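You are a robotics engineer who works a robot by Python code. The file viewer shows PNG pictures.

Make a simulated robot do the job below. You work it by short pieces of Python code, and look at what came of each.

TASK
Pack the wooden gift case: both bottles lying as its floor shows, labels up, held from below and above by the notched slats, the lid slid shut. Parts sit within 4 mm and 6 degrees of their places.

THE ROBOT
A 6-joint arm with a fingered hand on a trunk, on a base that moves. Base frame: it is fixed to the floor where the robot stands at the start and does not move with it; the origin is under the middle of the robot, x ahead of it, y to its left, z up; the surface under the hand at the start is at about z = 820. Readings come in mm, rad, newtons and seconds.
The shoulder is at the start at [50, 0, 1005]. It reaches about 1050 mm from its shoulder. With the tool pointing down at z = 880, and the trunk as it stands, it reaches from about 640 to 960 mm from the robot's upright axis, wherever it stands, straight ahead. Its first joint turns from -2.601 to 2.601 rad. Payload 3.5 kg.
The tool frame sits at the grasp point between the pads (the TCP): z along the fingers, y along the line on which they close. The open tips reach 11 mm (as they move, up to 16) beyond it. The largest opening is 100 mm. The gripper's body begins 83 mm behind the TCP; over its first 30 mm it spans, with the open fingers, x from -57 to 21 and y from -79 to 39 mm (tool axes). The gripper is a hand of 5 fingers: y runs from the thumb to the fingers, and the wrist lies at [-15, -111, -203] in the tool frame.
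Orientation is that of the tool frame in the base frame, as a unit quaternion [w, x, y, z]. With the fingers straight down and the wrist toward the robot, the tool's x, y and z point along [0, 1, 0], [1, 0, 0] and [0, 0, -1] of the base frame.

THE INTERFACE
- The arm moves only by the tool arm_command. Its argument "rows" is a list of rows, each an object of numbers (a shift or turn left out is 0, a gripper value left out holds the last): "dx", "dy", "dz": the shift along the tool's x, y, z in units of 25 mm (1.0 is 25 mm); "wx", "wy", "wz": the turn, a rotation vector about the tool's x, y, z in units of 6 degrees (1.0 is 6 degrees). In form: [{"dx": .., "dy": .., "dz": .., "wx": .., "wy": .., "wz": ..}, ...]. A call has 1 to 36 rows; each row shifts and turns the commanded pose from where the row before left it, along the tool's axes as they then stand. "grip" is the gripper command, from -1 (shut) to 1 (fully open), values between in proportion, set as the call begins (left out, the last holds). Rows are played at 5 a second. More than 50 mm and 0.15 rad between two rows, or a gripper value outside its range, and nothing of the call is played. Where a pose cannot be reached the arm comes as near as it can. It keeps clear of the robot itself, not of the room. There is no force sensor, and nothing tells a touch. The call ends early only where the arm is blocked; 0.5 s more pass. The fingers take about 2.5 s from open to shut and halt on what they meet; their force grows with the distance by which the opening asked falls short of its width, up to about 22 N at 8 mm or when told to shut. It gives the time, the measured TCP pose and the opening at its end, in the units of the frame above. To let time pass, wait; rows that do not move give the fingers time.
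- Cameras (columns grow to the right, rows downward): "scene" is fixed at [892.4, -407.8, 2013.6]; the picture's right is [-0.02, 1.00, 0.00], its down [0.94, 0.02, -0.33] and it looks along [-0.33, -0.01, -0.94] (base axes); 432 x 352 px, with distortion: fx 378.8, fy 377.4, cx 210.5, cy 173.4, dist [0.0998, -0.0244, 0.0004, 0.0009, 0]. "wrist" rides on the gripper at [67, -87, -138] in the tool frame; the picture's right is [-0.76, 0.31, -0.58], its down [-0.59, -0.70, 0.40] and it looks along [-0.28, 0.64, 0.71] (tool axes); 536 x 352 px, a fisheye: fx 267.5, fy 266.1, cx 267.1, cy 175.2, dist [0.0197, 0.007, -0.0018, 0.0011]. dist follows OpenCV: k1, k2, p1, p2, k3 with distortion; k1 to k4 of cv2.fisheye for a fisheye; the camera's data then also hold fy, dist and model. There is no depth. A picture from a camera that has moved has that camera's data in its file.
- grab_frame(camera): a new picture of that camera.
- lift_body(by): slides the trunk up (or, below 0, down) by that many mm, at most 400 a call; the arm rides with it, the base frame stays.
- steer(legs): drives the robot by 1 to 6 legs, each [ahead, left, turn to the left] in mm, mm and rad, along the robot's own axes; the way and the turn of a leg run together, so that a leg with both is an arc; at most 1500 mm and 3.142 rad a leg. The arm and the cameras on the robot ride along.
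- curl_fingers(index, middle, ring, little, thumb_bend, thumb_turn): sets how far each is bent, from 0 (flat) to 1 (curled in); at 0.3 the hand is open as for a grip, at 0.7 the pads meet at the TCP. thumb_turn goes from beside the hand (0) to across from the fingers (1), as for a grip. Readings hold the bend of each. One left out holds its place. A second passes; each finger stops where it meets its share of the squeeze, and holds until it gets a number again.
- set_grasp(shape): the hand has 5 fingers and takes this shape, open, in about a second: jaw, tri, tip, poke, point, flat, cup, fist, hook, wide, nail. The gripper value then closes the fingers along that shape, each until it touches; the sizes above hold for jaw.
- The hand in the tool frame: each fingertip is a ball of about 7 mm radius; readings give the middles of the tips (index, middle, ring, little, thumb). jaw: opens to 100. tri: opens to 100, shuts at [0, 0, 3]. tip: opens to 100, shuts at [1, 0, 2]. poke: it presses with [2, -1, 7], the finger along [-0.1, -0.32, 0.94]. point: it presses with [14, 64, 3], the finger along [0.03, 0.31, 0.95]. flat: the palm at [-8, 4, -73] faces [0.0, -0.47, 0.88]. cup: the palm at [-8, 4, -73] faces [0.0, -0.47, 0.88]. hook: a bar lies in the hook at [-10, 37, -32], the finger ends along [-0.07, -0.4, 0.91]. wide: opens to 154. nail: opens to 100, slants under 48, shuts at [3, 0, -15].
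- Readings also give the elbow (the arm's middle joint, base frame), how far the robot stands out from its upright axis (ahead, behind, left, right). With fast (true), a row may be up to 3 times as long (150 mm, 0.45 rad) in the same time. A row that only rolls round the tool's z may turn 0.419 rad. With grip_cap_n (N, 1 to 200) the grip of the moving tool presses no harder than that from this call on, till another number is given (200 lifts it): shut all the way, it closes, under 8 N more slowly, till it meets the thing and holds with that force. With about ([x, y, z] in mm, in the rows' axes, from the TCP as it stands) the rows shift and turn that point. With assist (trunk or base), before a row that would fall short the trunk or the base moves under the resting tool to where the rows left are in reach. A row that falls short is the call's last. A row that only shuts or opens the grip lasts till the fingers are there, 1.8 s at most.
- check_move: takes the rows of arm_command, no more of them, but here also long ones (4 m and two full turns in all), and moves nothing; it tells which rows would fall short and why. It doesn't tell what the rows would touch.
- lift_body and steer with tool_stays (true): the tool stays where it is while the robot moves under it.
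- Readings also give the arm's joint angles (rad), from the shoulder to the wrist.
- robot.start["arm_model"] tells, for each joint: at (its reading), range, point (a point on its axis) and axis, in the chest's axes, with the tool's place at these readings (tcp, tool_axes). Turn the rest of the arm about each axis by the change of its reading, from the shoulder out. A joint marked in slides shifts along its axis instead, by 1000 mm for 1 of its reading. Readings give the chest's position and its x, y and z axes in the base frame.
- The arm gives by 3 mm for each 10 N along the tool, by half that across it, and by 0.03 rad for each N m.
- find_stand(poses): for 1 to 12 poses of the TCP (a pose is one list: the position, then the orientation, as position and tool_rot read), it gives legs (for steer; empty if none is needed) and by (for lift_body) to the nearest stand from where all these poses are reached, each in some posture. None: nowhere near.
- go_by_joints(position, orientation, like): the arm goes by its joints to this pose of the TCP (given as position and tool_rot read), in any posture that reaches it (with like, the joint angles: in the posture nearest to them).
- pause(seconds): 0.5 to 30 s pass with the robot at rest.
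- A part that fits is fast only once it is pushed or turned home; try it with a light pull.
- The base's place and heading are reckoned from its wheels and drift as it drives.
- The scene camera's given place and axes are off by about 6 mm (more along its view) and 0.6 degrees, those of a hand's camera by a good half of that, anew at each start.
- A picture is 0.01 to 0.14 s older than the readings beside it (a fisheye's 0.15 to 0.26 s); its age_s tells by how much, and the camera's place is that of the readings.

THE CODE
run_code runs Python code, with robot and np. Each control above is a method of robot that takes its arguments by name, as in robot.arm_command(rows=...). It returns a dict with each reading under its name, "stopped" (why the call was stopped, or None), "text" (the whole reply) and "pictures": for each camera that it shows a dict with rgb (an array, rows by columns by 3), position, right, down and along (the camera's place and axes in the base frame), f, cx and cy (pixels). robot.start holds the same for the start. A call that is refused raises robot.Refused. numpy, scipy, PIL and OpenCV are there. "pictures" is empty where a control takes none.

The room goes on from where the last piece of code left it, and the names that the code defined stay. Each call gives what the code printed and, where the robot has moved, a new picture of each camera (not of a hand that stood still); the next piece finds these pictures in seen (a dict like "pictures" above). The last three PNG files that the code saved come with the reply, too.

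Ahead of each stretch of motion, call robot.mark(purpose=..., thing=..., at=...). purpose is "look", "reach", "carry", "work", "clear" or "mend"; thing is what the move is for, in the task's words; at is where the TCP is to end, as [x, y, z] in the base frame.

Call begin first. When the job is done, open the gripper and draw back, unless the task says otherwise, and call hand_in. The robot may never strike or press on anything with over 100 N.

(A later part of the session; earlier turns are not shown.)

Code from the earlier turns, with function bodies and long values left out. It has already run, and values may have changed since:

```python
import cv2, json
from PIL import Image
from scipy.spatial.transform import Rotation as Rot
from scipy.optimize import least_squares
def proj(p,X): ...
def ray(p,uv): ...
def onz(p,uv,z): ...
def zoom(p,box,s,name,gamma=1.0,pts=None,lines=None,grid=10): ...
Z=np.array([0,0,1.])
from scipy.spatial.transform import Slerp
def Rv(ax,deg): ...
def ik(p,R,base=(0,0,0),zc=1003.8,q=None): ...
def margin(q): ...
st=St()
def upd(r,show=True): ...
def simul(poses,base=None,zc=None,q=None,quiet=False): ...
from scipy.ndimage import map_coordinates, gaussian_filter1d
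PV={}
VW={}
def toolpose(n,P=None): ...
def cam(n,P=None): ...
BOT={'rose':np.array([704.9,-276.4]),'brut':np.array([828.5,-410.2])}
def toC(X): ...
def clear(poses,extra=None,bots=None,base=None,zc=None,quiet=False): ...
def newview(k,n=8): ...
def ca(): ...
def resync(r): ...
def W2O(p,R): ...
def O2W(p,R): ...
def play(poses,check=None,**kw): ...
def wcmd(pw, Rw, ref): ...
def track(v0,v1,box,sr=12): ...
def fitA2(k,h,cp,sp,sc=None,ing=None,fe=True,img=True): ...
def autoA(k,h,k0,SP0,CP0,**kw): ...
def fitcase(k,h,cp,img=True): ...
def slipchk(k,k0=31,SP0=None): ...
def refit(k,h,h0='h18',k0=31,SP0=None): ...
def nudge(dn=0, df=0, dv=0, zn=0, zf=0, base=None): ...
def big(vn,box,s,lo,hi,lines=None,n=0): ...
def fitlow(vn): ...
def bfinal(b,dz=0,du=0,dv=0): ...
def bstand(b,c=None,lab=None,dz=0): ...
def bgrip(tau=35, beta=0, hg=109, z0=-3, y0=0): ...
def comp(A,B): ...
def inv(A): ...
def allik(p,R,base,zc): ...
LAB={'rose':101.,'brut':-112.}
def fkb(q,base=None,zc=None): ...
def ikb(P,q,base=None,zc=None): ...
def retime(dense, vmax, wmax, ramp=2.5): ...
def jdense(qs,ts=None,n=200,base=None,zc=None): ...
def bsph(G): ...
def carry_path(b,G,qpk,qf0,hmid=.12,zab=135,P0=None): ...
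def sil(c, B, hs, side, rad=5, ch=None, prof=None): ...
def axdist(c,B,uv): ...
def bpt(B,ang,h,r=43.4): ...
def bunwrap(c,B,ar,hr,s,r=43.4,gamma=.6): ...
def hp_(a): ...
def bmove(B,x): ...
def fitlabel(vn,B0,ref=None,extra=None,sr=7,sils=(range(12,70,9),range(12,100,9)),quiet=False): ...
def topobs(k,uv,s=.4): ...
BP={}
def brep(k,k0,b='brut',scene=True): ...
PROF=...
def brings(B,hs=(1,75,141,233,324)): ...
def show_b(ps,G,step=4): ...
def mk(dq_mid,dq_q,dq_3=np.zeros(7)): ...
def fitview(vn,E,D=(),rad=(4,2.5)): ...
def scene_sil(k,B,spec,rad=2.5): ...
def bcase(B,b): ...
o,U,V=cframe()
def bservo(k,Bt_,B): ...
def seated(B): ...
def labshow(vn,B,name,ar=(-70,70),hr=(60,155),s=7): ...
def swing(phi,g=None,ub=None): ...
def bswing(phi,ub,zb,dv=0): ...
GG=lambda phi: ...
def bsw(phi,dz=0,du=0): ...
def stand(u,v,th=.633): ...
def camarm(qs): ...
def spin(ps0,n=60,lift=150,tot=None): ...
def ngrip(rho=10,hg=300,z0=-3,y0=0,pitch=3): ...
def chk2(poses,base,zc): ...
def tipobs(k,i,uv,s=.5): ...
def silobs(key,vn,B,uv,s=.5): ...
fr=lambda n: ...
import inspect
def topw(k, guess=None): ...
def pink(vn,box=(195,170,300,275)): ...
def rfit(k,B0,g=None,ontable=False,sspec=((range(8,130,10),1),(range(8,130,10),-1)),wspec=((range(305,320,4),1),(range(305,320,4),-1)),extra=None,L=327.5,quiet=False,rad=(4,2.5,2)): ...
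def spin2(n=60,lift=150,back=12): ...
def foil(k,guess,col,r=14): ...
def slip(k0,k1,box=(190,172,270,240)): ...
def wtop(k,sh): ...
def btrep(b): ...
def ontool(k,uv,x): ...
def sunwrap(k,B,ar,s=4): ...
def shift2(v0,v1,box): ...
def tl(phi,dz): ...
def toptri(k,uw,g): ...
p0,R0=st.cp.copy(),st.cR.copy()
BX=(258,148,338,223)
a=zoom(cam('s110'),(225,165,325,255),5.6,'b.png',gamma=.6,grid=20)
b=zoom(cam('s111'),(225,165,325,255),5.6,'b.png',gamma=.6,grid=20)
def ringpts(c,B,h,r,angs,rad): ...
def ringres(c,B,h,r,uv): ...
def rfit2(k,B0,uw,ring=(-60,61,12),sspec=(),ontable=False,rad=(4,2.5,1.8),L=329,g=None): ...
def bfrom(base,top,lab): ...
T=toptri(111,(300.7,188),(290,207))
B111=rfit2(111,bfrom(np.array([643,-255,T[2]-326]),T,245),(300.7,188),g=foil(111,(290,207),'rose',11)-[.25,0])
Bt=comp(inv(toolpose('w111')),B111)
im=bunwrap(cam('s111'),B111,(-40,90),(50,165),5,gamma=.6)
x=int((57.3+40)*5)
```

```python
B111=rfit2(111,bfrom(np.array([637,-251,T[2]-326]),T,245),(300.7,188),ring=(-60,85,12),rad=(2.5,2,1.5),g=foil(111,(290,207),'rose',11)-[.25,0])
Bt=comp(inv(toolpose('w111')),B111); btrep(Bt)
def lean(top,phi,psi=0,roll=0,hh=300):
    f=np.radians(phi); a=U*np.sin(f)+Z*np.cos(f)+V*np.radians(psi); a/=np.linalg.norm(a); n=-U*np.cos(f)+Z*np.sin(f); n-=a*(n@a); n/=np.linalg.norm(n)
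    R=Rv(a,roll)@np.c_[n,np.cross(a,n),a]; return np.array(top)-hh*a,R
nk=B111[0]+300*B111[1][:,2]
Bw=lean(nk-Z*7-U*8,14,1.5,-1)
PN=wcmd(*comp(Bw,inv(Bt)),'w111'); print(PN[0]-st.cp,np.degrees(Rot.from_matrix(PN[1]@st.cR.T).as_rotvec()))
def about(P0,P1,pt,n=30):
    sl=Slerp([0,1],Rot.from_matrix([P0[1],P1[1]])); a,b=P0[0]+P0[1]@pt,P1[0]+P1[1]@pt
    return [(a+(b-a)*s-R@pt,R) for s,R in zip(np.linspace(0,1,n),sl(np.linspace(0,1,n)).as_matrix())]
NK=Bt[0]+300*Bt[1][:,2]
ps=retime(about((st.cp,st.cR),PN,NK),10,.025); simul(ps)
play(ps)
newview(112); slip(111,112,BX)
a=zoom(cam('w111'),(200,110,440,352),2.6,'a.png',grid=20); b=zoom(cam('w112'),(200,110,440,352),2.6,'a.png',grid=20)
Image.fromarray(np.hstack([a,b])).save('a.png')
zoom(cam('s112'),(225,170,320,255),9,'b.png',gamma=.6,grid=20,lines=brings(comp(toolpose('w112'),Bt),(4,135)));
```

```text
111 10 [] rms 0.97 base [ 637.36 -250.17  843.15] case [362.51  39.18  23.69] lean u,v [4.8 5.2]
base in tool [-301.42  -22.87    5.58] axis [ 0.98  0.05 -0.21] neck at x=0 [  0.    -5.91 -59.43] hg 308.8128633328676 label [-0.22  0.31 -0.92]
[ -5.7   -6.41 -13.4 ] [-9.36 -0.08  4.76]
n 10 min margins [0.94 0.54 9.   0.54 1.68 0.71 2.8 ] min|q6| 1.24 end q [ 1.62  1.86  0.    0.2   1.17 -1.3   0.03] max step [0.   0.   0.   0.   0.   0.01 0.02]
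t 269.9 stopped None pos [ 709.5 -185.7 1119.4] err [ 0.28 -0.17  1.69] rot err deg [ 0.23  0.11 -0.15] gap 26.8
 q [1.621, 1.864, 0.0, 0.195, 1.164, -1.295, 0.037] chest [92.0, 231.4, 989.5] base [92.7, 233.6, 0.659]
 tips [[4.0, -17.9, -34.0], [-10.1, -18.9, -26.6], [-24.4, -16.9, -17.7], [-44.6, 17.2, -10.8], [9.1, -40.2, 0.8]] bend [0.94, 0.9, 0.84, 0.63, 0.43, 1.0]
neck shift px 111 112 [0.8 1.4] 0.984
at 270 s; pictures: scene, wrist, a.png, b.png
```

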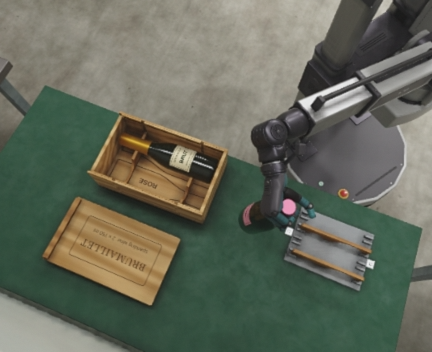

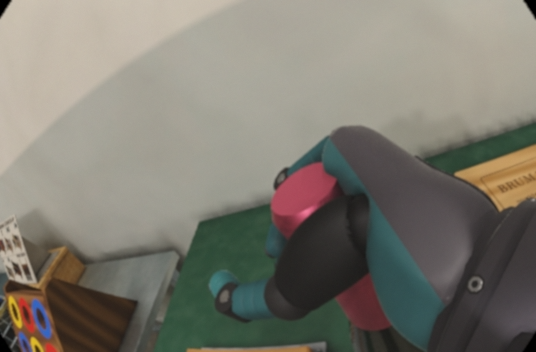

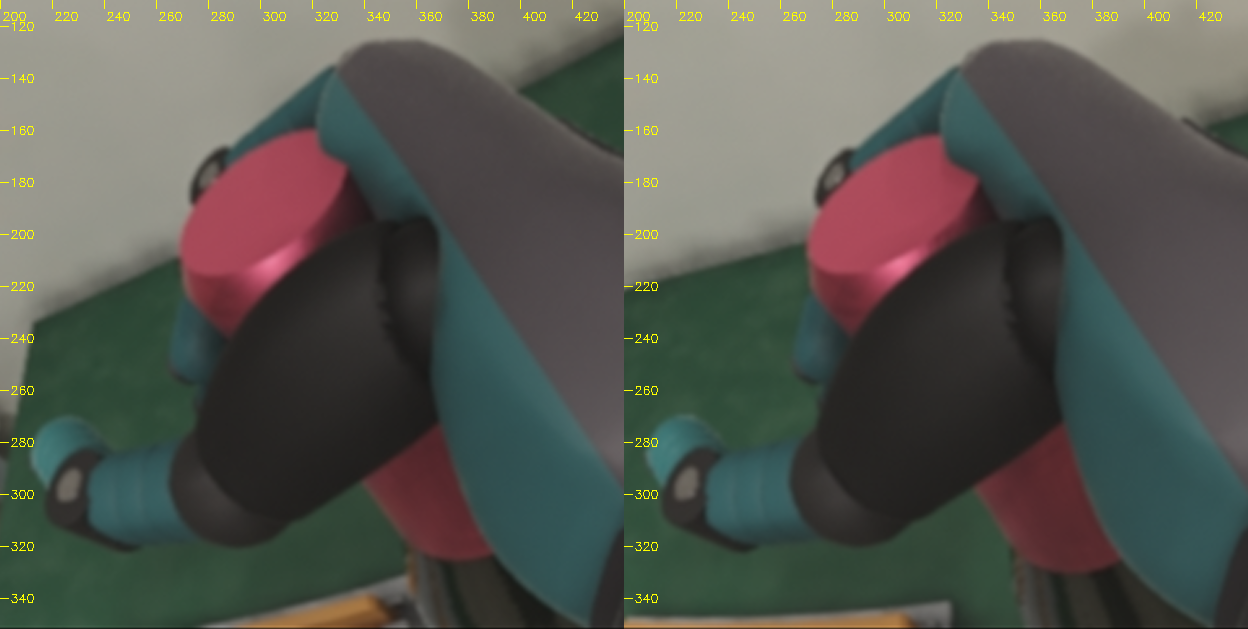

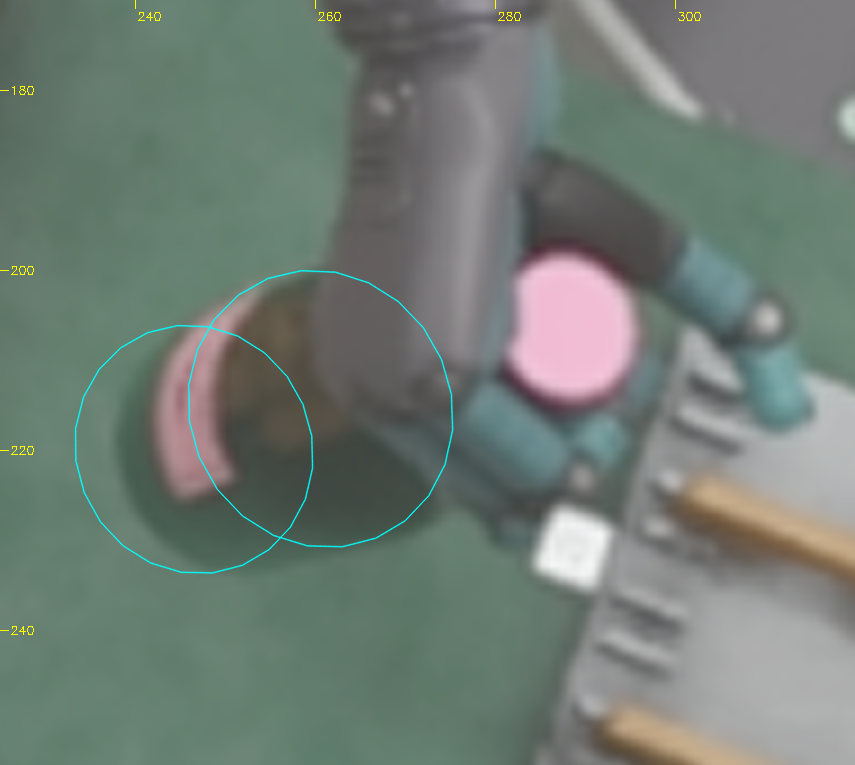

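```python
def refit_b(k,uw,B0=None,**kw):
    global Bt
    B0=comp(toolpose('w%d'%k),Bt) if B0 is None else B0
    g=foil(k,proj(cam('s%d'%k),B0[0]+329*B0[1][:,2])[0],'rose',11)-[.5,0]
    B=rfit2(k,B0,uw,g=g,**kw); Bt=comp(inv(toolpose('w%d'%k)),B); btrep(Bt); return B
T=toptri(112,(302,189.5),(288,206))
B112=refit_b(112,(302,189.5),bfrom(toolpose('w112')[0]+toolpose('w112')[1]@Bt[0]+[0,14,0],T,ca()+270),ring=(-50,100,12))
zoom(cam('s112'),(225,170,320,255),9,'c.png',gamma=.6,grid=20,lines=brings(B112,(4,135))+[[bpt(B112,a,h) for a in np.linspace(-57.3,57.3,12)] for h in (75,141)]);
play([(st.cp+Z*18,st.cR)],check=False)
newview(113); slip(112,113,BX)
```

```text
112 [ 671.92 -237.22 1161.38] [ 672.24 -235.92 1161.55] tool [ 18.83  -4.68 -62.33] h 342.1
112 12 [] rms 0.64 base [ 634.16 -292.3   839.06] case [321.7   50.12  19.6 ] lean u,v [11.3  3. ]
base in tool [-299.69  -33.69   17.27] axis [ 0.97  0.09 -0.24] neck at x=0 [  0.    -5.84 -58.53] hg 310.37682970388363 label [-0.26  0.34 -0.9 ]
t 270.6 stopped None pos [ 706.6 -186.4 1136.7] err [-2.62 -0.87  0.99] rot err deg [-0.02  0.26 -0.12] gap 26.0
 q [1.623, 1.888, 0.0, 0.199, 1.155, -1.307, 0.059] chest [91.9, 231.3, 989.4] base [92.7, 233.6, 0.659]
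 tips [[4.0, -17.9, -34.0], [-10.1, -18.9, -26.6], [-24.4, -16.9, -17.7], [-43.5, 15.5, -11.0], [9.1, -40.2, 0.8]] bend [0.94, 0.9, 0.84, 0.63, 0.43, 1.0]
neck shift px 112 113 [0.4 1.3] 0.994
at 271 s; pictures: scene, wrist, c.png
```

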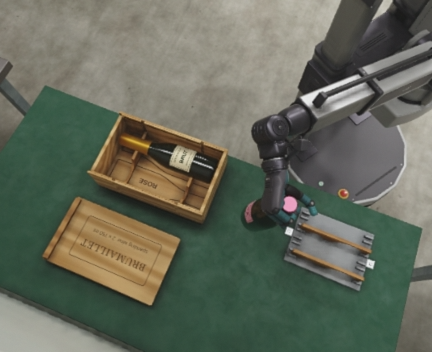

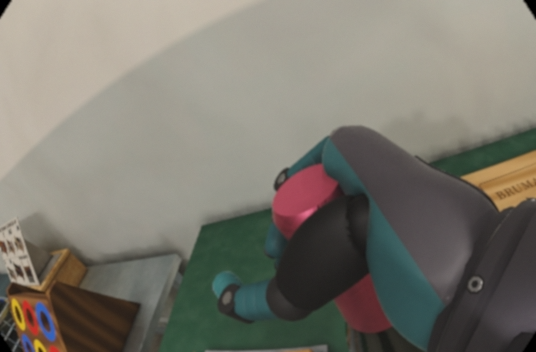

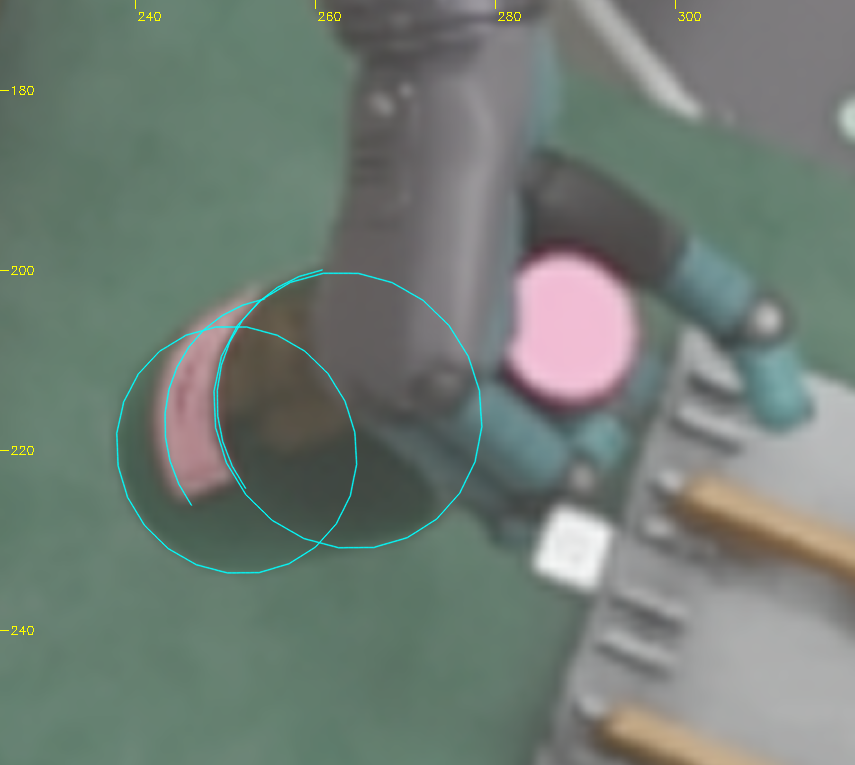

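```python
T=toptri(113,(302.4,190.8),(289,205))
B113=refit_b(113,(302.4,190.8),ring=(-50,100,12))
b=st.r['robot x, y, heading']; bc=toC(O2W(np.array([b[0],b[1],0]),np.eye(3))[0]); print('base in case',bc)
du=(-123.0)-toC(B113[0])[0]; dv=47-toC(B113[0])[1]; print(du,dv)
SI=stand(bc[0]+du,bc[1]+dv,b[2]); print(SI)
GP=inv(Bt)
up=[(st.cp+Z*z,st.cR) for z in np.linspace(0,114,20)]; qs=simul(up)
ds=[W2O(*comp(bsw(12,z,5),GP)) for z in (115,60)]+[W2O(*comp(bsw(p),GP)) for p in range(12,61,6)]
GC=ngrip(13,309,-20,-2,3); ds+=[W2O(*comp(bsw(p),GC)) for p in range(66,91,6)]
qs=simul(ds,SI,None,qs[-1]); print(qs.round(2),camarm(qs).min())
PF=np.array([[4,-18,-34,7],[-10,-19,-27,7],[-24,-17,-18,7],[-44,17,-11,7],[9,-40,1,7],[6,20,-35,9],[-11,25,-30,9]],float)
clear([O2W(*p) for p in ds[:11]],PF,bots={},base=SI)
```

```text
113 [ 669.95 -237.73 1178.8 ] [ 670.38 -236.01 1179.03] tool [ 18.56  -5.37 -62.54] h 359.6
113 12 [] rms 0.7 base [ 629.44 -285.74  855.63] case [326.33  43.49  36.18] lean u,v [10.3  3.9]
base in tool [-298.3   -41.08   21.47] axis [ 0.96  0.11 -0.26] neck at x=0 [  0.    -6.79 -58.8 ] hg 310.8048707651948 label [-0.28  0.34 -0.9 ]
base in case [ 641.68 -623.02 -820.34]
-449.3310264709606 3.5111516772146913
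(np.float64(-40.672668426279735), np.float64(-195.49489725747267), 0.659)
n 20 min margins [0.94 0.38 9.   0.35 1.7  0.64 2.81] min|q6| 1.31 end q [ 1.62  2.03  0.    0.24  1.13 -1.37  0.19] max step [0.   0.01 0.   0.   0.   0.   0.01]
n 16 min margins [0.92 0.37 9.   0.09 1.66 0.66 2.7 ] min|q6| 0.79 end q [ 1.15  1.65  0.    0.02  0.14 -0.79 -0.25] max step [0.05 0.09 0.   0.02 0.11 0.19 0.09]
[[ 1.64  2.04  0.    0.22  1.17 -1.35  0.13]
 [ 1.64  1.97  0.    0.2   1.18 -1.32  0.06]
 [ 1.64  1.88  0.    0.18  1.21 -1.29 -0.02]
 [ 1.6   1.89  0.    0.16  1.13 -1.26 -0.07]
 [ 1.55  1.9   0.    0.14  1.04 -1.22 -0.11]
 [ 1.51  1.9   0.    0.12  0.96 -1.18 -0.15]
 [ 1.46  1.9   0.    0.11  0.87 -1.13 -0.19]
 [ 1.41  1.88  0.    0.09  0.79 -1.08 -0.22]
 [ 1.36  1.86  0.    0.07  0.7  -1.02 -0.26]
 [ 1.31  1.83  0.    0.06  0.6  -0.95 -0.28]
 [ 1.26  1.8   0.    0.05  0.51 -0.89 -0.31]
 [ 1.3   1.83  0.    0.06  0.55 -1.08 -0.21]
 [ 1.26  1.8   0.    0.05  0.45 -1.01 -0.24]
 [ 1.22  1.75  0.    0.04  0.36 -0.94 -0.25]
 [ 1.18  1.7   0.    0.03  0.25 -0.86 -0.26]
 [ 1.15  1.65  0.    0.02  0.14 -0.79 -0.25]] 49.04477254555928
{'hand/case': (61.1, 10, 8), 'held/case': (18.7, 10, 4)}
at 271 s; pictures: none, as the robot has not moved
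```

```python
nk=B113[0]+300*B113[1][:,2]
Bw=lean(nk+Z*112+V*22,14.5,1.0,-1)
PN=wcmd(*comp(Bw,inv(Bt)),'w113'); print(PN[0]-st.cp,np.degrees(Rot.from_matrix(PN[1]@st.cR.T).as_rotvec()),toC(Bw[0]))
NK=Bt[0]+300*Bt[1][:,2]
ps=retime(about((st.cp,st.cR),PN,NK),11,.02,4); simul(ps)
robot.mark(purpose='carry',thing='rosé bottle',at=[float(x) for x in W2O(*comp(bfinal('rose'),GC))[0]])
play(ps)
newview(114); sh=slip(113,114,BX); UW=np.array([302.4,190.8])+sh
B114=refit_b(114,UW,ring=(-50,100,12))
zoom(cam('s114'),(225,160,325,255),9,'b.png',gamma=.6,grid=20,lines=brings(B114,(4,135))+[[bpt(B114,a,h) for a in np.linspace(-57.3,57.3,12)] for h in (75,141)]);
```

```text
[ 21.94  -8.61 109.96] [-4.96 -1.71 -0.8 ] [305.02  80.6  152.21]
n 16 min margins [0.94 0.39 9.   0.32 1.7  0.7  2.89] min|q6| 1.31 end q [ 1.6   2.02  0.    0.25  1.11 -1.31  0.11] max step [0.   0.01 0.   0.   0.   0.   0.01]
t 274.1 stopped None pos [ 730.6 -193.8 1246.8] err [-0.56  0.34  1.14] rot err deg [0.01 0.06 0.22] gap 27.2
 q [1.599, 2.026, 0.0, 0.251, 1.107, -1.309, 0.113] chest [92.0, 231.4, 989.5] base [92.7, 233.6, 0.659]
 tips [[4.0, -17.9, -34.0], [-9.7, -18.7, -26.4], [-25.0, -15.7, -17.0], [-43.5, 15.5, -11.0], [8.1, -39.9, 1.4]] bend [0.94, 0.9, 0.83, 0.63, 0.43, 1.0]
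neck shift px 113 114 [2.4 3.6] 0.941
114 10 [] rms 1.82 base [ 651.4  -318.49  969.17] case [302.7   75.05 149.72] lean u,v [14.6  2.2]
base in tool [-301.91  -47.4    17.2 ] axis [ 0.96  0.13 -0.24] neck at x=0 [  0.    -6.37 -59.66] hg 314.22955178142655 label [-0.28  0.34 -0.9 ]
at 274 s; pictures: scene, wrist, b.png
```

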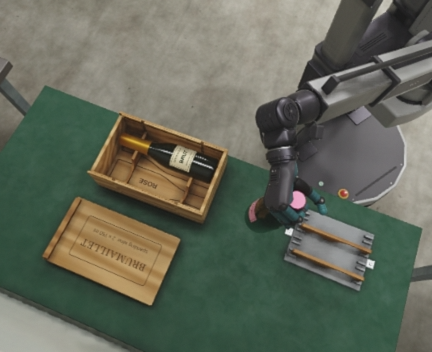

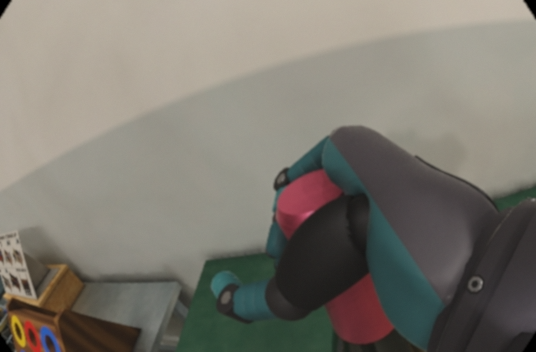

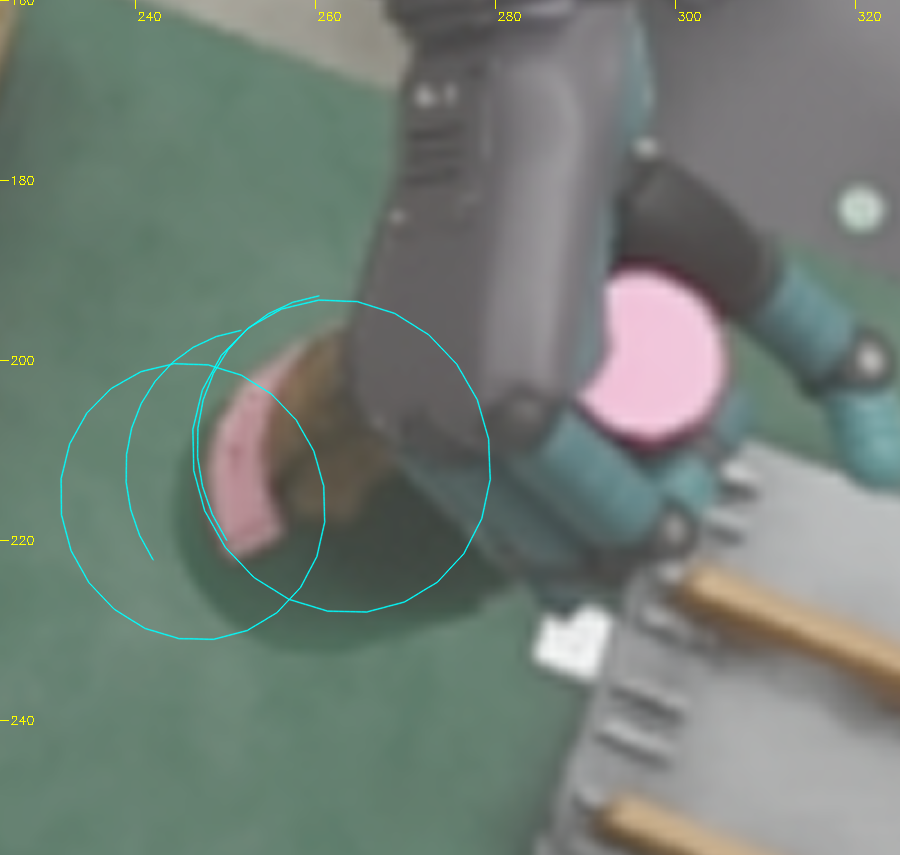

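```python
a=zoom(cam('w113'),(220,130,440,352),2.8,'a.png',gamma=.7,grid=20); b=zoom(cam('w114'),(220,130,440,352),2.8,'a.png',gamma=.7,grid=20)
Image.fromarray(np.hstack([a,b])).save('a.png')
T=toptri(114,(307,197),(296,199))
B114=refit_b(114,(307,197),bfrom(B114[0]+[4,36,-3],T,ca()+270),ring=(-50,100,12))
zoom(cam('s114'),(225,160,325,255),9,'b.png',gamma=.6,grid=20,lines=brings(B114,(4,135))+[[bpt(B114,a,h) for a in np.linspace(-57.3,57.3,12)] for h in (75,141)]);
zoom(cam('w114'),(220,130,440,352),4,'c.png',gamma=.7,grid=20,lines=brings(B114,(215,240,270,300,322,329)));
```

```text
114 [ 690.49 -243.1  1286.2 ] [ 691.01 -241.5  1286.41] tool [ 14.62  -5.72 -61.61] h 467.0
114 12 [] rms 0.74 base [ 653.66 -281.63  961.18] case [338.22  64.98 141.72] lean u,v [8.4 3.9]
base in tool [-290.66  -69.39   45.79] axis [ 0.92  0.2  -0.33] neck at x=0 [  0.    -7.84 -58.07] hg 314.7349448039144 label [-0.38  0.35 -0.86]
at 274 s; pictures: a.png, b.png, c.png
```

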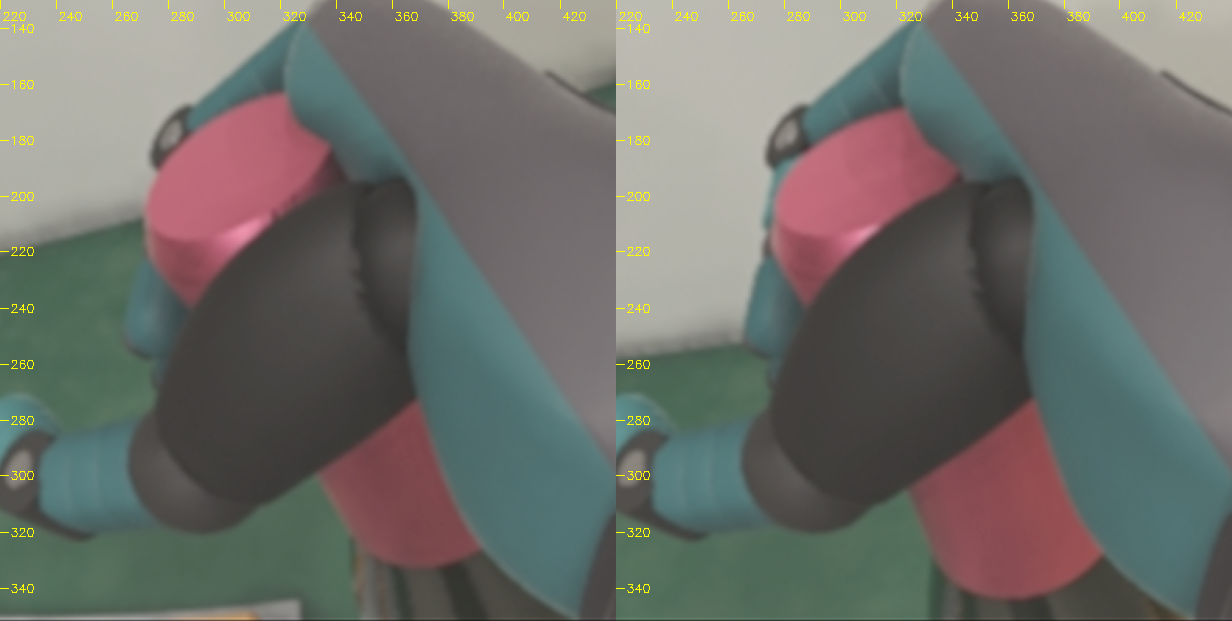

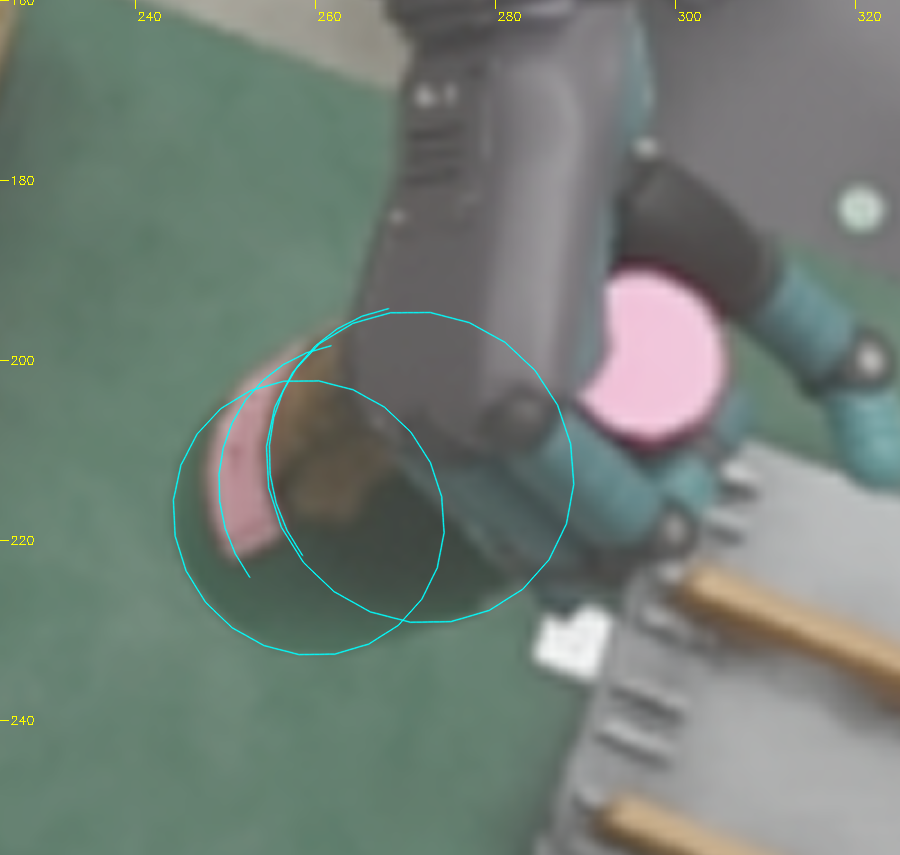

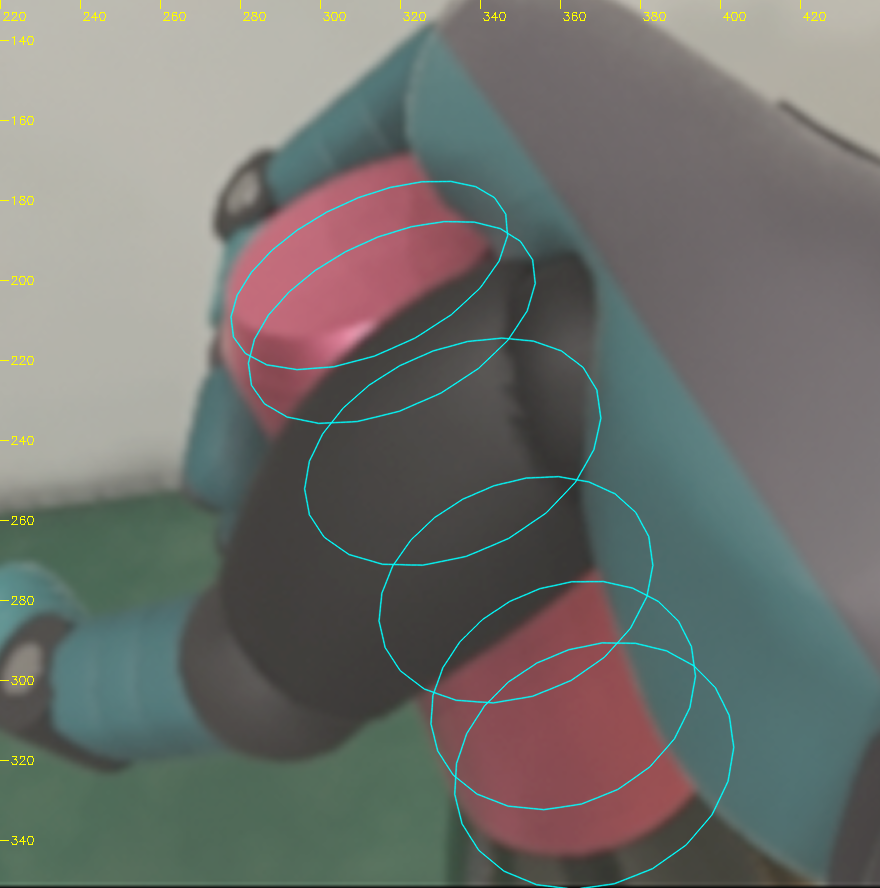

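```python
Bt111=comp(inv(toolpose('w111')),B111)
low=toC(B114[0])[2]-40*np.hypot(*B114[1][:2,2]); print(low)
Bd=(B114[0]-Z*(low+1.0),B114[1])
P1_=wcmd(*comp(Bd,inv(Bt)),'w114')
def inhand(ax,hg,y0=-5.9,z0=-59.4):
    a=np.array(ax,float); a/=np.linalg.norm(a); Rm=Rot.align_vectors([a],[Bt[1][:,2]])[0].as_matrix()@Bt[1]
    return np.array([0,y0,z0])-hg*a,Rm
Bt2=inhand([.98,.05,-.18],300)
P2_=wcmd(*comp(Bd,inv(Bt2)),'w114'); print(P1_[0]-st.cp,P2_[0]-P1_[0],np.degrees(Rot.from_matrix(P2_[1]@P1_[1].T).as_rotvec()))
NK=np.array([0,-6.5,-59.])
d1=about((st.cp,st.cR),P1_,NK,40); d2=about(P1_,P2_,NK,20)[1:]
vm=np.r_[np.interp(np.linspace(0,1,40),[0,.65,.93,1],[15,15,4,3.5]),np.full(19,3.5)]
ps=retime(d1+d2,vm,.03,3); simul(ps)
robot.mark(purpose='mend',thing='rosé bottle',at=[float(x) for x in P2_[0]])
play(ps)
newview(115)
a=zoom(cam('w111'),(220,110,440,352),2.6,'a.png',gamma=.7,grid=20); b=zoom(cam('w115'),(220,110,440,352),2.6,'a.png',gamma=.7,grid=20)
Image.fromarray(np.hstack([a,b])).save('a.png')
zoom(cam('s115'),(225,170,325,265),9,'b.png',gamma=.6,grid=20,lines=brings(Bd,(4,135,329)));
```

```text
135.25723233297023
[   0.     -0.   -136.26] [-1.7   4.31 -7.96] [12.34  0.71 -1.45]
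n 25 min margins [0.96 0.39 9.   0.32 1.65 0.7  2.89] min|q6| 1.23 end q [ 1.61  1.81  0.    0.2   1.22 -1.24  0.11] max step [0.   0.02 0.   0.01 0.01 0.01 0.02]
t 278.8 stopped stopped in row 22: the arm was blocked; the commanded pose is now the measured one pos [ 728.2 -194.6 1122.8] err [-1.26 -4.77 21.35] rot err deg [-9.95  7.24  1.2 ] gap 25.8
 q [1.59, 1.895, 0.0, 0.218, 1.021, -1.3, 0.096] chest [91.0, 233.2, 989.2] base [92.7, 233.6, 0.659]
 tips [[4.7, -18.7, -34.9], [-10.2, -20.3, -28.0], [-23.1, -20.5, -21.7], [-43.5, 15.5, -11.0], [0.5, -37.1, 1.0]] bend [0.95, 0.91, 0.86, 0.63, 0.44, 1.0]
!!! time: 278.8
position: [728.2, -194.6, 1122.8]
tool_rot: [-0.196, 0.778, 0.399, 0.444]
finger_gap: 25.8
shape: fingers
bend: [0.95, 0.91, 0.86, 0.63, 0.44, 1.0]
fingertips: [[4.7, -18.7, -34.9], [-10.2, -20.3, -28.0], [-23.1, -20.5, -21.7], [-43.5, 15.5, -11.0], [0.5, -37.1, 1.0]]
joint angles: [1.59, 1.895, 0.0, 0.218, 1.021, -1.3, 0.096]
elbow: [472.1, -188.5, 1179.5]
joints allow a turn about the tool's z of: [1.571, -1.047]
trunk travel left (down, up): [-485.0, 225.0]
robot x, y, heading: [92.7, 233.6, 0.659]
stands out: [310.0, 349.0, 310.0, 788.0]
chest position: [91.0, 233.2, 989.2]
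chest axes: [[0.7898, 0.6134, 0.0018], [-0.6134, 0.7898, 0.0], [-0.0014, -0.0011, 1.0]]
stopped in row 22: the arm was blocked; the commanded pose is now the measured one
at 279 s; pictures: scene, wrist, a.png, b.png
```

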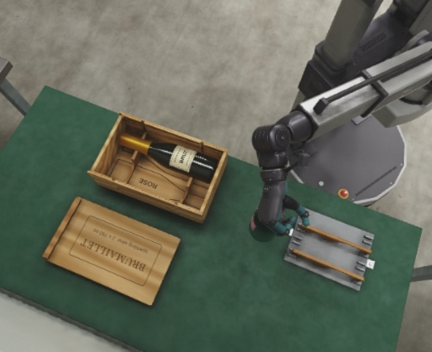

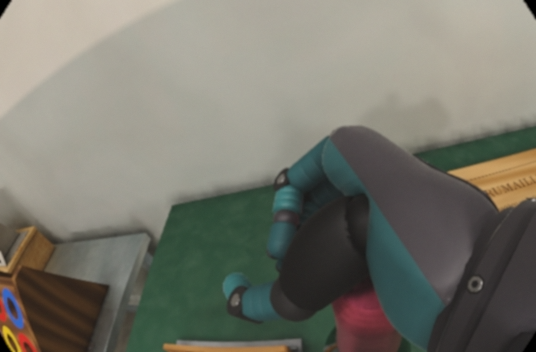

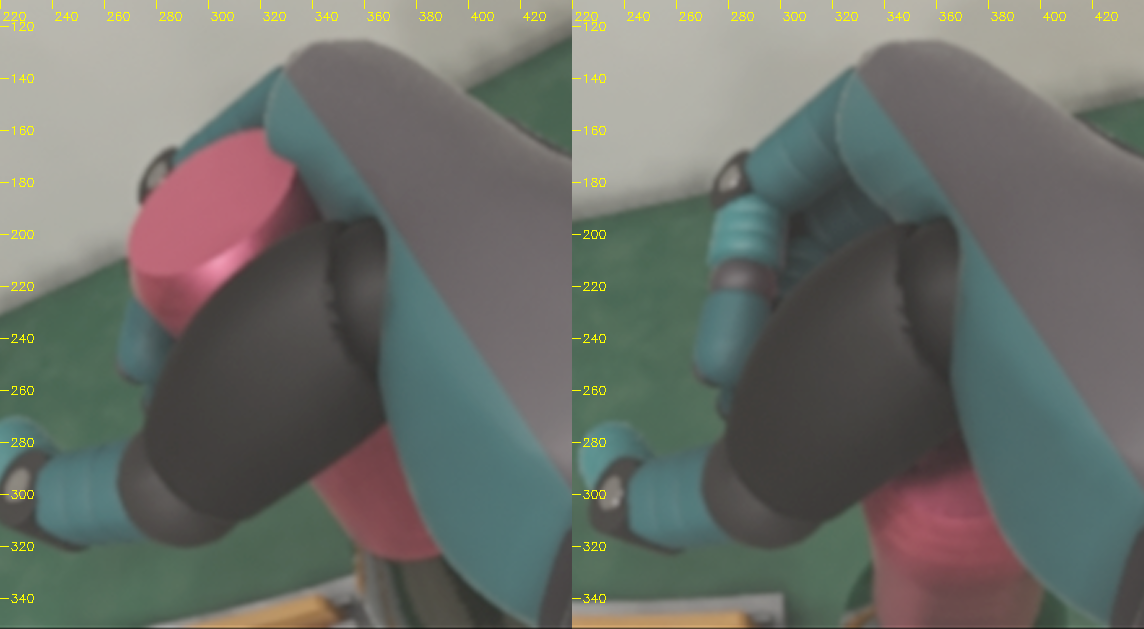

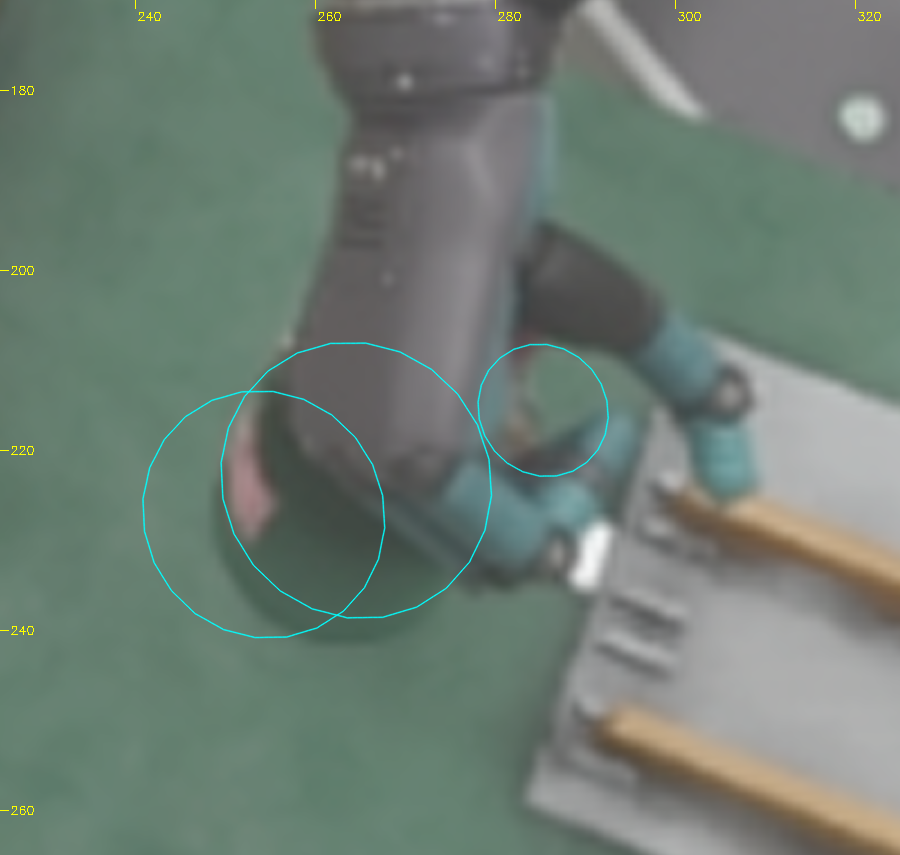

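```python
resync(st.r)
newview(116)
B=bstand('rose',np.array([655.,-256.]),250)
cs=cam('s116')
for rr in (4,2,1.5):
    v=B[1].T@(cs['position']-B[0]); a0=np.degrees(np.arctan2(v[1],v[0])); RP=ringpts(cs,B,4,42.6,a0+np.arange(-70,60,12),rr)
    res=least_squares(lambda x:ringres(cs,bstand('rose',x,250),4,42.6,RP),B[0][:2],loss='soft_l1'); B=bstand('rose',res.x,250)
print(res.x,toC(B[0]),res.fun.round(1)); BOT['rose']=res.x
tp,tR=toolpose('w116'); print('top in tool',(B[0]+329*Z-tp)@tR,'up in tool',tR[2])
print((np.array(st.r['fingertips'])@tR.T+tp-B[0]).round(0))
zoom(cam('s116'),(225,170,325,265),9,'b.png',gamma=.6,grid=20,lines=brings(B,(4,135,329)));
zoom(cam('w116'),(220,130,440,352),4,'a.png',gamma=.7,grid=20,lines=brings(B,(4,215,329)));
Image.fromarray(sunwrap(116,bstand('rose',lab=0),(240,340))).save('c.png')
print(shift2('s90','s116',(286,246,320,275)),shift2('s107','s116',(100,125,200,200)))
```

```text
t 278.8 stopped stopped in row 22: the arm was blocked; the commanded pose is now the measured one pos [ 728.2 -194.6 1122.8] err [0. 0. 0.] rot err deg [0. 0. 0.] gap 25.8
 q [1.59, 1.895, 0.0, 0.218, 1.021, -1.3, 0.096] chest [91.0, 233.2, 989.2] base [92.7, 233.6, 0.659]
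 tips [[4.7, -18.7, -34.9], [-10.2, -20.3, -28.0], [-23.1, -20.5, -21.7], [-43.5, 15.5, -11.0], [0.5, -37.1, 1.0]] bend [0.95, 0.91, 0.86, 0.63, 0.44, 1.0]
[ 655.95 -255.21] [363.91  58.39   0.  ] [ 0.6 -0.1 -0.5 -0.1  0.3 -0.  -0.  -0.3  0.4]
top in tool [-17.3  -28.13 -80.6 ] up in tool [ 0.85  0.05 -0.53]
[[ 39.  33. 324.]
 [ 37.  32. 308.]
 [ 37.  31. 293.]
 [ 65.   6. 272.]
 [ 44.  66. 300.]]
(array([0., 0.]), 0.997) (array([0., 0.]), 0.999)
at 279 s; pictures: b.png, a.png, c.png
```

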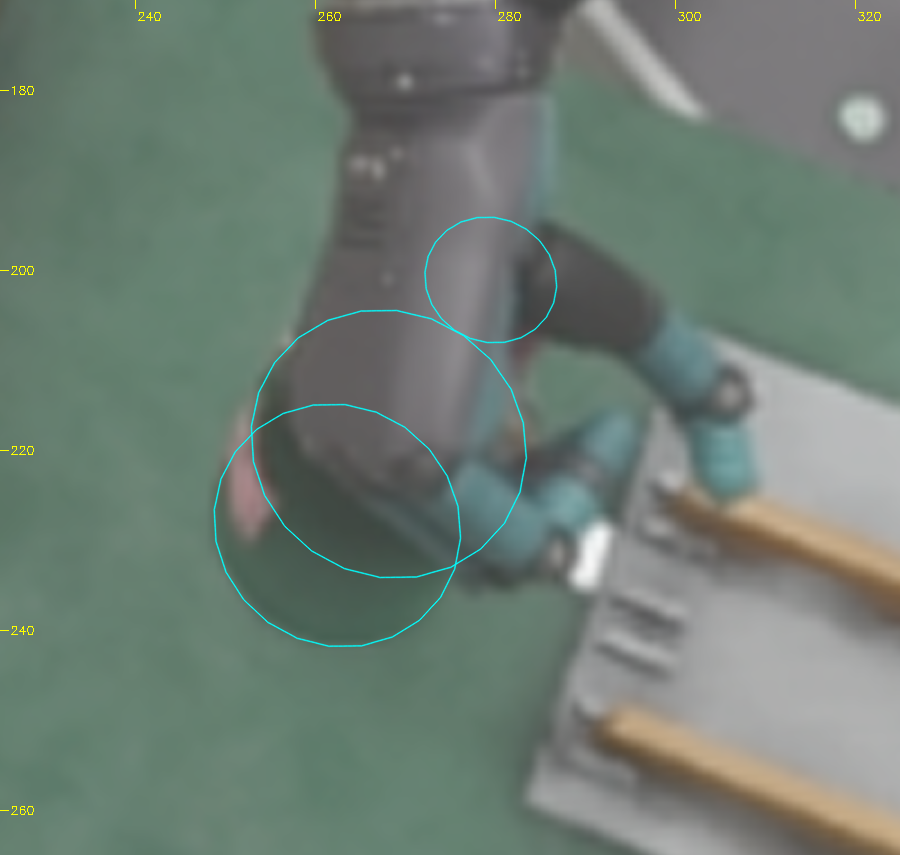

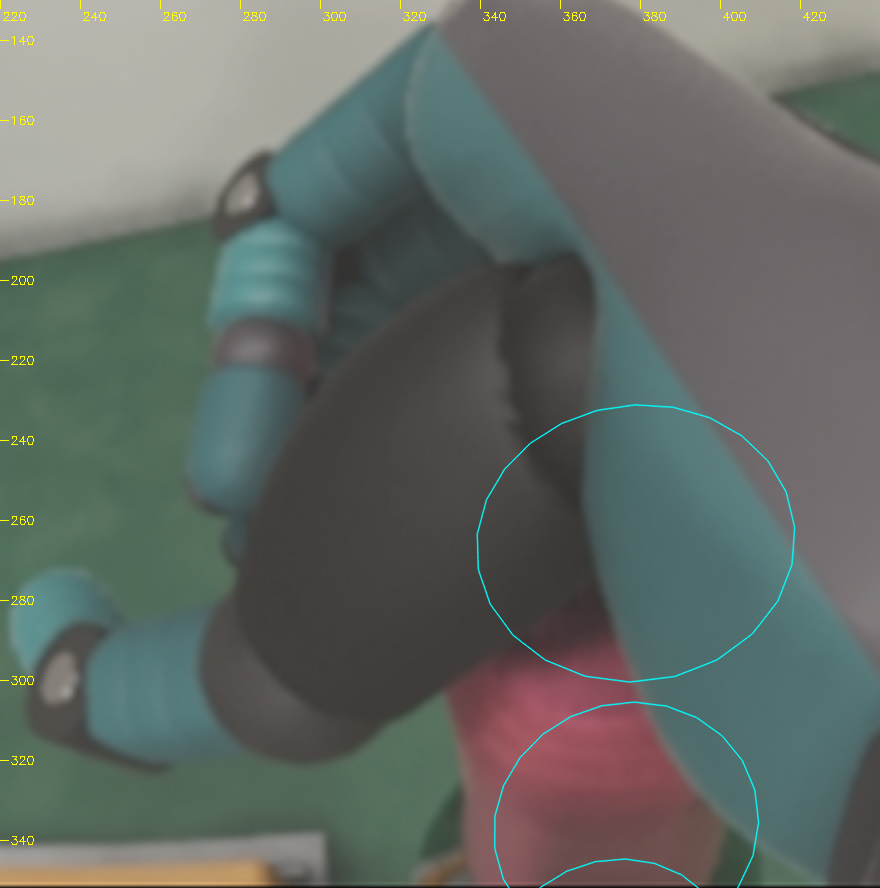

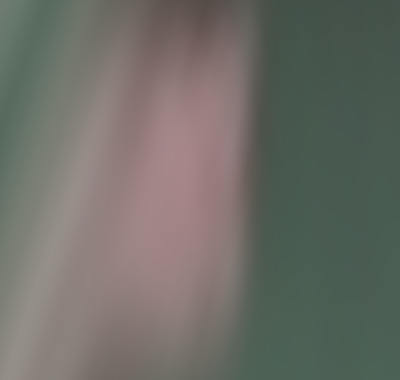

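```python
print('brut grip',comp(inv(toolpose('w60')),BP[60]), VW['w60']['r']['joint angles'],VW['w60']['r']['chest position'])
def bgrip(gam=17,hg=110,y0=-12,z0=-6,pitch=7.5):
    t=np.radians(gam); x=np.array([0,0,-1.]); z=np.array([-np.sin(t),np.cos(t),0]); R=np.c_[x,np.cross(z,x),z]@Rv([0,1,0],pitch)
    return np.array([0,0,hg])-R@np.array([0,y0,z0]),R
GB=bgrip(); print(GB,inv(GB))
LAB['rose']=245.
PB=W2O(*comp(bstand('rose'),GB)); b=st.r['robot x, y, heading']
for zc in (989,1100,1200):
    print(zc,[(q.round(2).tolist(),margin(q).min().round(2),camarm([q]).round(0)[0]) for q in allik(*PB,b,zc)])
for g in (0,3,6): print('wedge',g,swing(0,g)[:3])
def bwedge(dz=0,g=0,dv=0): s=swing(0,g); return bswing(0,s[0],s[1]+dz,dv)
```

```text
brut grip (array([103.97, -12.49,   7.46]), array([[ 0.09, -0.09, -0.99],
       [-0.68, -0.73,  0.01],
       [-0.73,  0.68, -0.13]])) [0.62, 1.272, 0.0, 0.325, 1.569, -1.25, 2.937] [-66.3, -639.7, 1201.2]
(array([-13.21,   2.18, 109.22]), array([[ 0.04, -0.96, -0.29],
       [-0.12, -0.29,  0.95],
       [-0.99,  0.  , -0.13]])) (array([109.06, -12.  ,   8.36]), array([[ 0.04, -0.12, -0.99],
       [-0.96, -0.29,  0.  ],
       [-0.29,  0.95, -0.13]]))
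989 [([1.72, 1.54, 0.0, 0.18, -1.68, 1.6, 0.05], np.float64(0.41), np.float64(49.0)), ([1.72, 1.54, 0.0, 0.18, 1.47, -1.6, -3.09], np.float64(-0.09), np.float64(49.0))]
1100 [([1.72, 1.38, 0.0, 0.2, -1.68, 1.58, -0.12], np.float64(0.42), np.float64(49.0)), ([1.72, 1.38, 0.0, 0.2, 1.46, -1.58, 3.03], np.float64(-0.02), np.float64(49.0))]
1200 [([1.72, 1.24, 0.0, 0.22, -1.68, 1.57, -0.26], np.float64(0.44), np.float64(49.0)), ([1.72, 1.24, 0.0, 0.22, 1.46, -1.57, 2.89], np.float64(0.12), np.float64(49.0))]
wedge 0 (np.float64(-129.79999999999998), np.float64(27.171533650140628), 1)
wedge 3 (np.float64(-126.79999999999998), np.float64(30.142792091941455), 1)
wedge 6 (np.float64(-123.79999999999998), np.float64(32.417632888707075), 1)
at 279 s; pictures: none, as the robot has not moved
```

```python
ZC=1210; dzc=ZC-st.r['chest position'][2]; b=st.r['robot x, y, heading']
GB=bgrip(17,108,-12,-6,7.5)
PB=W2O(*comp(bstand('rose'),GB)); qB=ik(*PB,b,ZC,[1.72,1.24,0,.22,1.46,-1.57,2.89]); print(qB)
Pre=(PB[0]-PB[1][:,2]*75+Z*0,PB[1]); qP=ik(*Pre,b,ZC,qB); print(qP)
qa=ik(st.cp+Z*dzc,st.cR,b,ZC,st.r['joint angles']); print(qa)
WF=np.array([[6,70,-8,8],[-11,72,-4,8],[-28,72,-6,8],[-43,64,-21,8],[0,-70,-2,8],[6,55,-35,10],[-28,55,-35,10],[0,-68,-24,11],[0,-48,-52,13]],float)
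for qm in ([1.70,1.62,0,.12,1.3,-1.5,1.7],[1.75,1.6,0,.10,1.3,-1.6,1.9]):
    d0=jdense([qa,np.array(qm),qP],base=b,zc=ZC); ps0=retime(d0,40,.14); qs=simul(ps0,b,ZC,qa); print(camarm(qs).min())
    clear([O2W(*p) for p in ps0],WF,bots={'rose':BOT['rose']},base=b,zc=ZC)
    print([toC(O2W(*p)[0]).round(0).tolist() for p in ps0[::3]+ps0[-1:]])
# lift with a small roll
def btilt(B,deg,h=108): 
    Rr=Rv(V,deg); c=B[0]+h*B[1][:,2]; return c+Rr@(B[0]-c),Rr@B[1]
for t in (-7,0,7):
    Bx=btilt(bstand('rose',lab=ca()+270,dz=146),t); q=ik(*W2O(*comp(Bx,GB)),b,ZC,qB); print(t,'lean u',Bx[1][:,2]@U,q)
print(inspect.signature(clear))
```

```text
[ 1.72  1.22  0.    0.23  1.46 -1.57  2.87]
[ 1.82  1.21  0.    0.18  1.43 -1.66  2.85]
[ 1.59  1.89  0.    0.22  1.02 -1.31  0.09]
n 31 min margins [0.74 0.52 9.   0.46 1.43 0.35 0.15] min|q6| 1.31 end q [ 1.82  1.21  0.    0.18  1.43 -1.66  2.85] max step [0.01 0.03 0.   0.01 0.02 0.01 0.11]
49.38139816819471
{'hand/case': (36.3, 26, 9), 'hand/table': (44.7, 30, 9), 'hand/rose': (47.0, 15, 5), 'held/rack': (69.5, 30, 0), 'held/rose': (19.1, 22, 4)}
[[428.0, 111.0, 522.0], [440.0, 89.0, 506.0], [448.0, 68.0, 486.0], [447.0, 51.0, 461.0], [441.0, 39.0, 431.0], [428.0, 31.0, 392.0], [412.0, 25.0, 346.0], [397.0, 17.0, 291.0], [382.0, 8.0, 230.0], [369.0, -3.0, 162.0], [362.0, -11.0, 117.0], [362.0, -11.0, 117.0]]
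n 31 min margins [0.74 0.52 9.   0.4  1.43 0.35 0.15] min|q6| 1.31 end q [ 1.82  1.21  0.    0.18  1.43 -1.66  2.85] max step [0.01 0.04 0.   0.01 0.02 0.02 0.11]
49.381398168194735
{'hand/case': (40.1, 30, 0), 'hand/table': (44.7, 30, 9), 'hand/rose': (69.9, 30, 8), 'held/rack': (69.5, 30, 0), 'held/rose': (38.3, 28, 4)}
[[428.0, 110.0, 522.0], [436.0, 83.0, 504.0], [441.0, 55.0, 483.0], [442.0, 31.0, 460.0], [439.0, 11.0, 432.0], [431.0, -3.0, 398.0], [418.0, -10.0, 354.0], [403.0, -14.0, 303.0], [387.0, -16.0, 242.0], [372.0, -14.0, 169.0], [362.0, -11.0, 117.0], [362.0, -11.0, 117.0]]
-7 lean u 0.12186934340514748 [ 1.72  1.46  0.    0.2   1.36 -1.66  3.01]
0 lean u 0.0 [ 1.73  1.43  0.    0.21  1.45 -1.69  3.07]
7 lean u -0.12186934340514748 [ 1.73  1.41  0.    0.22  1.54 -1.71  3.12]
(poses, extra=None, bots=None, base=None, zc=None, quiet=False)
at 279 s; pictures: none, as the robot has not moved
```

```python
robot.mark(purpose='mend',thing='rosé bottle',at=[float(x) for x in PB[0]])
r=robot.lift_body(by=float(dzc)); resync(r)
upd(robot.set_grasp(shape='wide'),False)
newview(117); f_=foil(117,(279,201),'rose',11); print(f_,onz(cam('s117'),[f_],PV['zt']+327))
qa=ik(st.cp,st.cR,b,st.r['chest position'][2],st.r['joint angles']); ZC=st.r['chest position'][2]
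qP=ik(*Pre,b,ZC,qP)
d0=jdense([qa,np.array([1.75,1.6,0,.10,1.3,-1.6,1.9]),qP],base=b,zc=ZC); ps0=retime(d0,42,.145); simul(ps0)
zoom(cam('s117'),(225,150,325,265),7,'b.png',gamma=.6,grid=20,lines=brings(bstand('rose'),(4,135,329)));
```

```text
t 281.9 stopped None pos [ 727.8 -193.9 1339.6] err [0. 0. 0.] rot err deg [0. 0. 0.] gap 24.7
 q [1.593, 1.88, 0.0, 0.215, 1.063, -1.283, 0.082] chest [90.5, 232.2, 1209.3] base [92.7, 233.6, 0.659]
 tips [[4.7, -18.7, -34.9], [-10.2, -20.3, -28.0], [-23.1, -20.5, -21.7], [-43.5, 15.5, -11.0], [3.7, -34.3, 1.0]] bend [0.95, 0.91, 0.86, 0.63, 0.45, 1.0]
code170:6: RuntimeWarning: invalid value encountered in scalar divide
  yy,xx=np.mgrid[-r:r+1,-r:r+1]; return np.array([x+(m*xx).sum()/m.sum(),y+(m*yy).sum()/m.sum()])
[nan nan] [[nan nan nan]]
n 30 min margins [0.74 0.53 9.   0.4  1.43 0.35 0.15] min|q6| 1.29 end q [ 1.82  1.22  0.    0.18  1.43 -1.66  2.85] max step [0.01 0.04 0.   0.01 0.01 0.02 0.12]
at 283 s; pictures: scene, wrist, b.png
```

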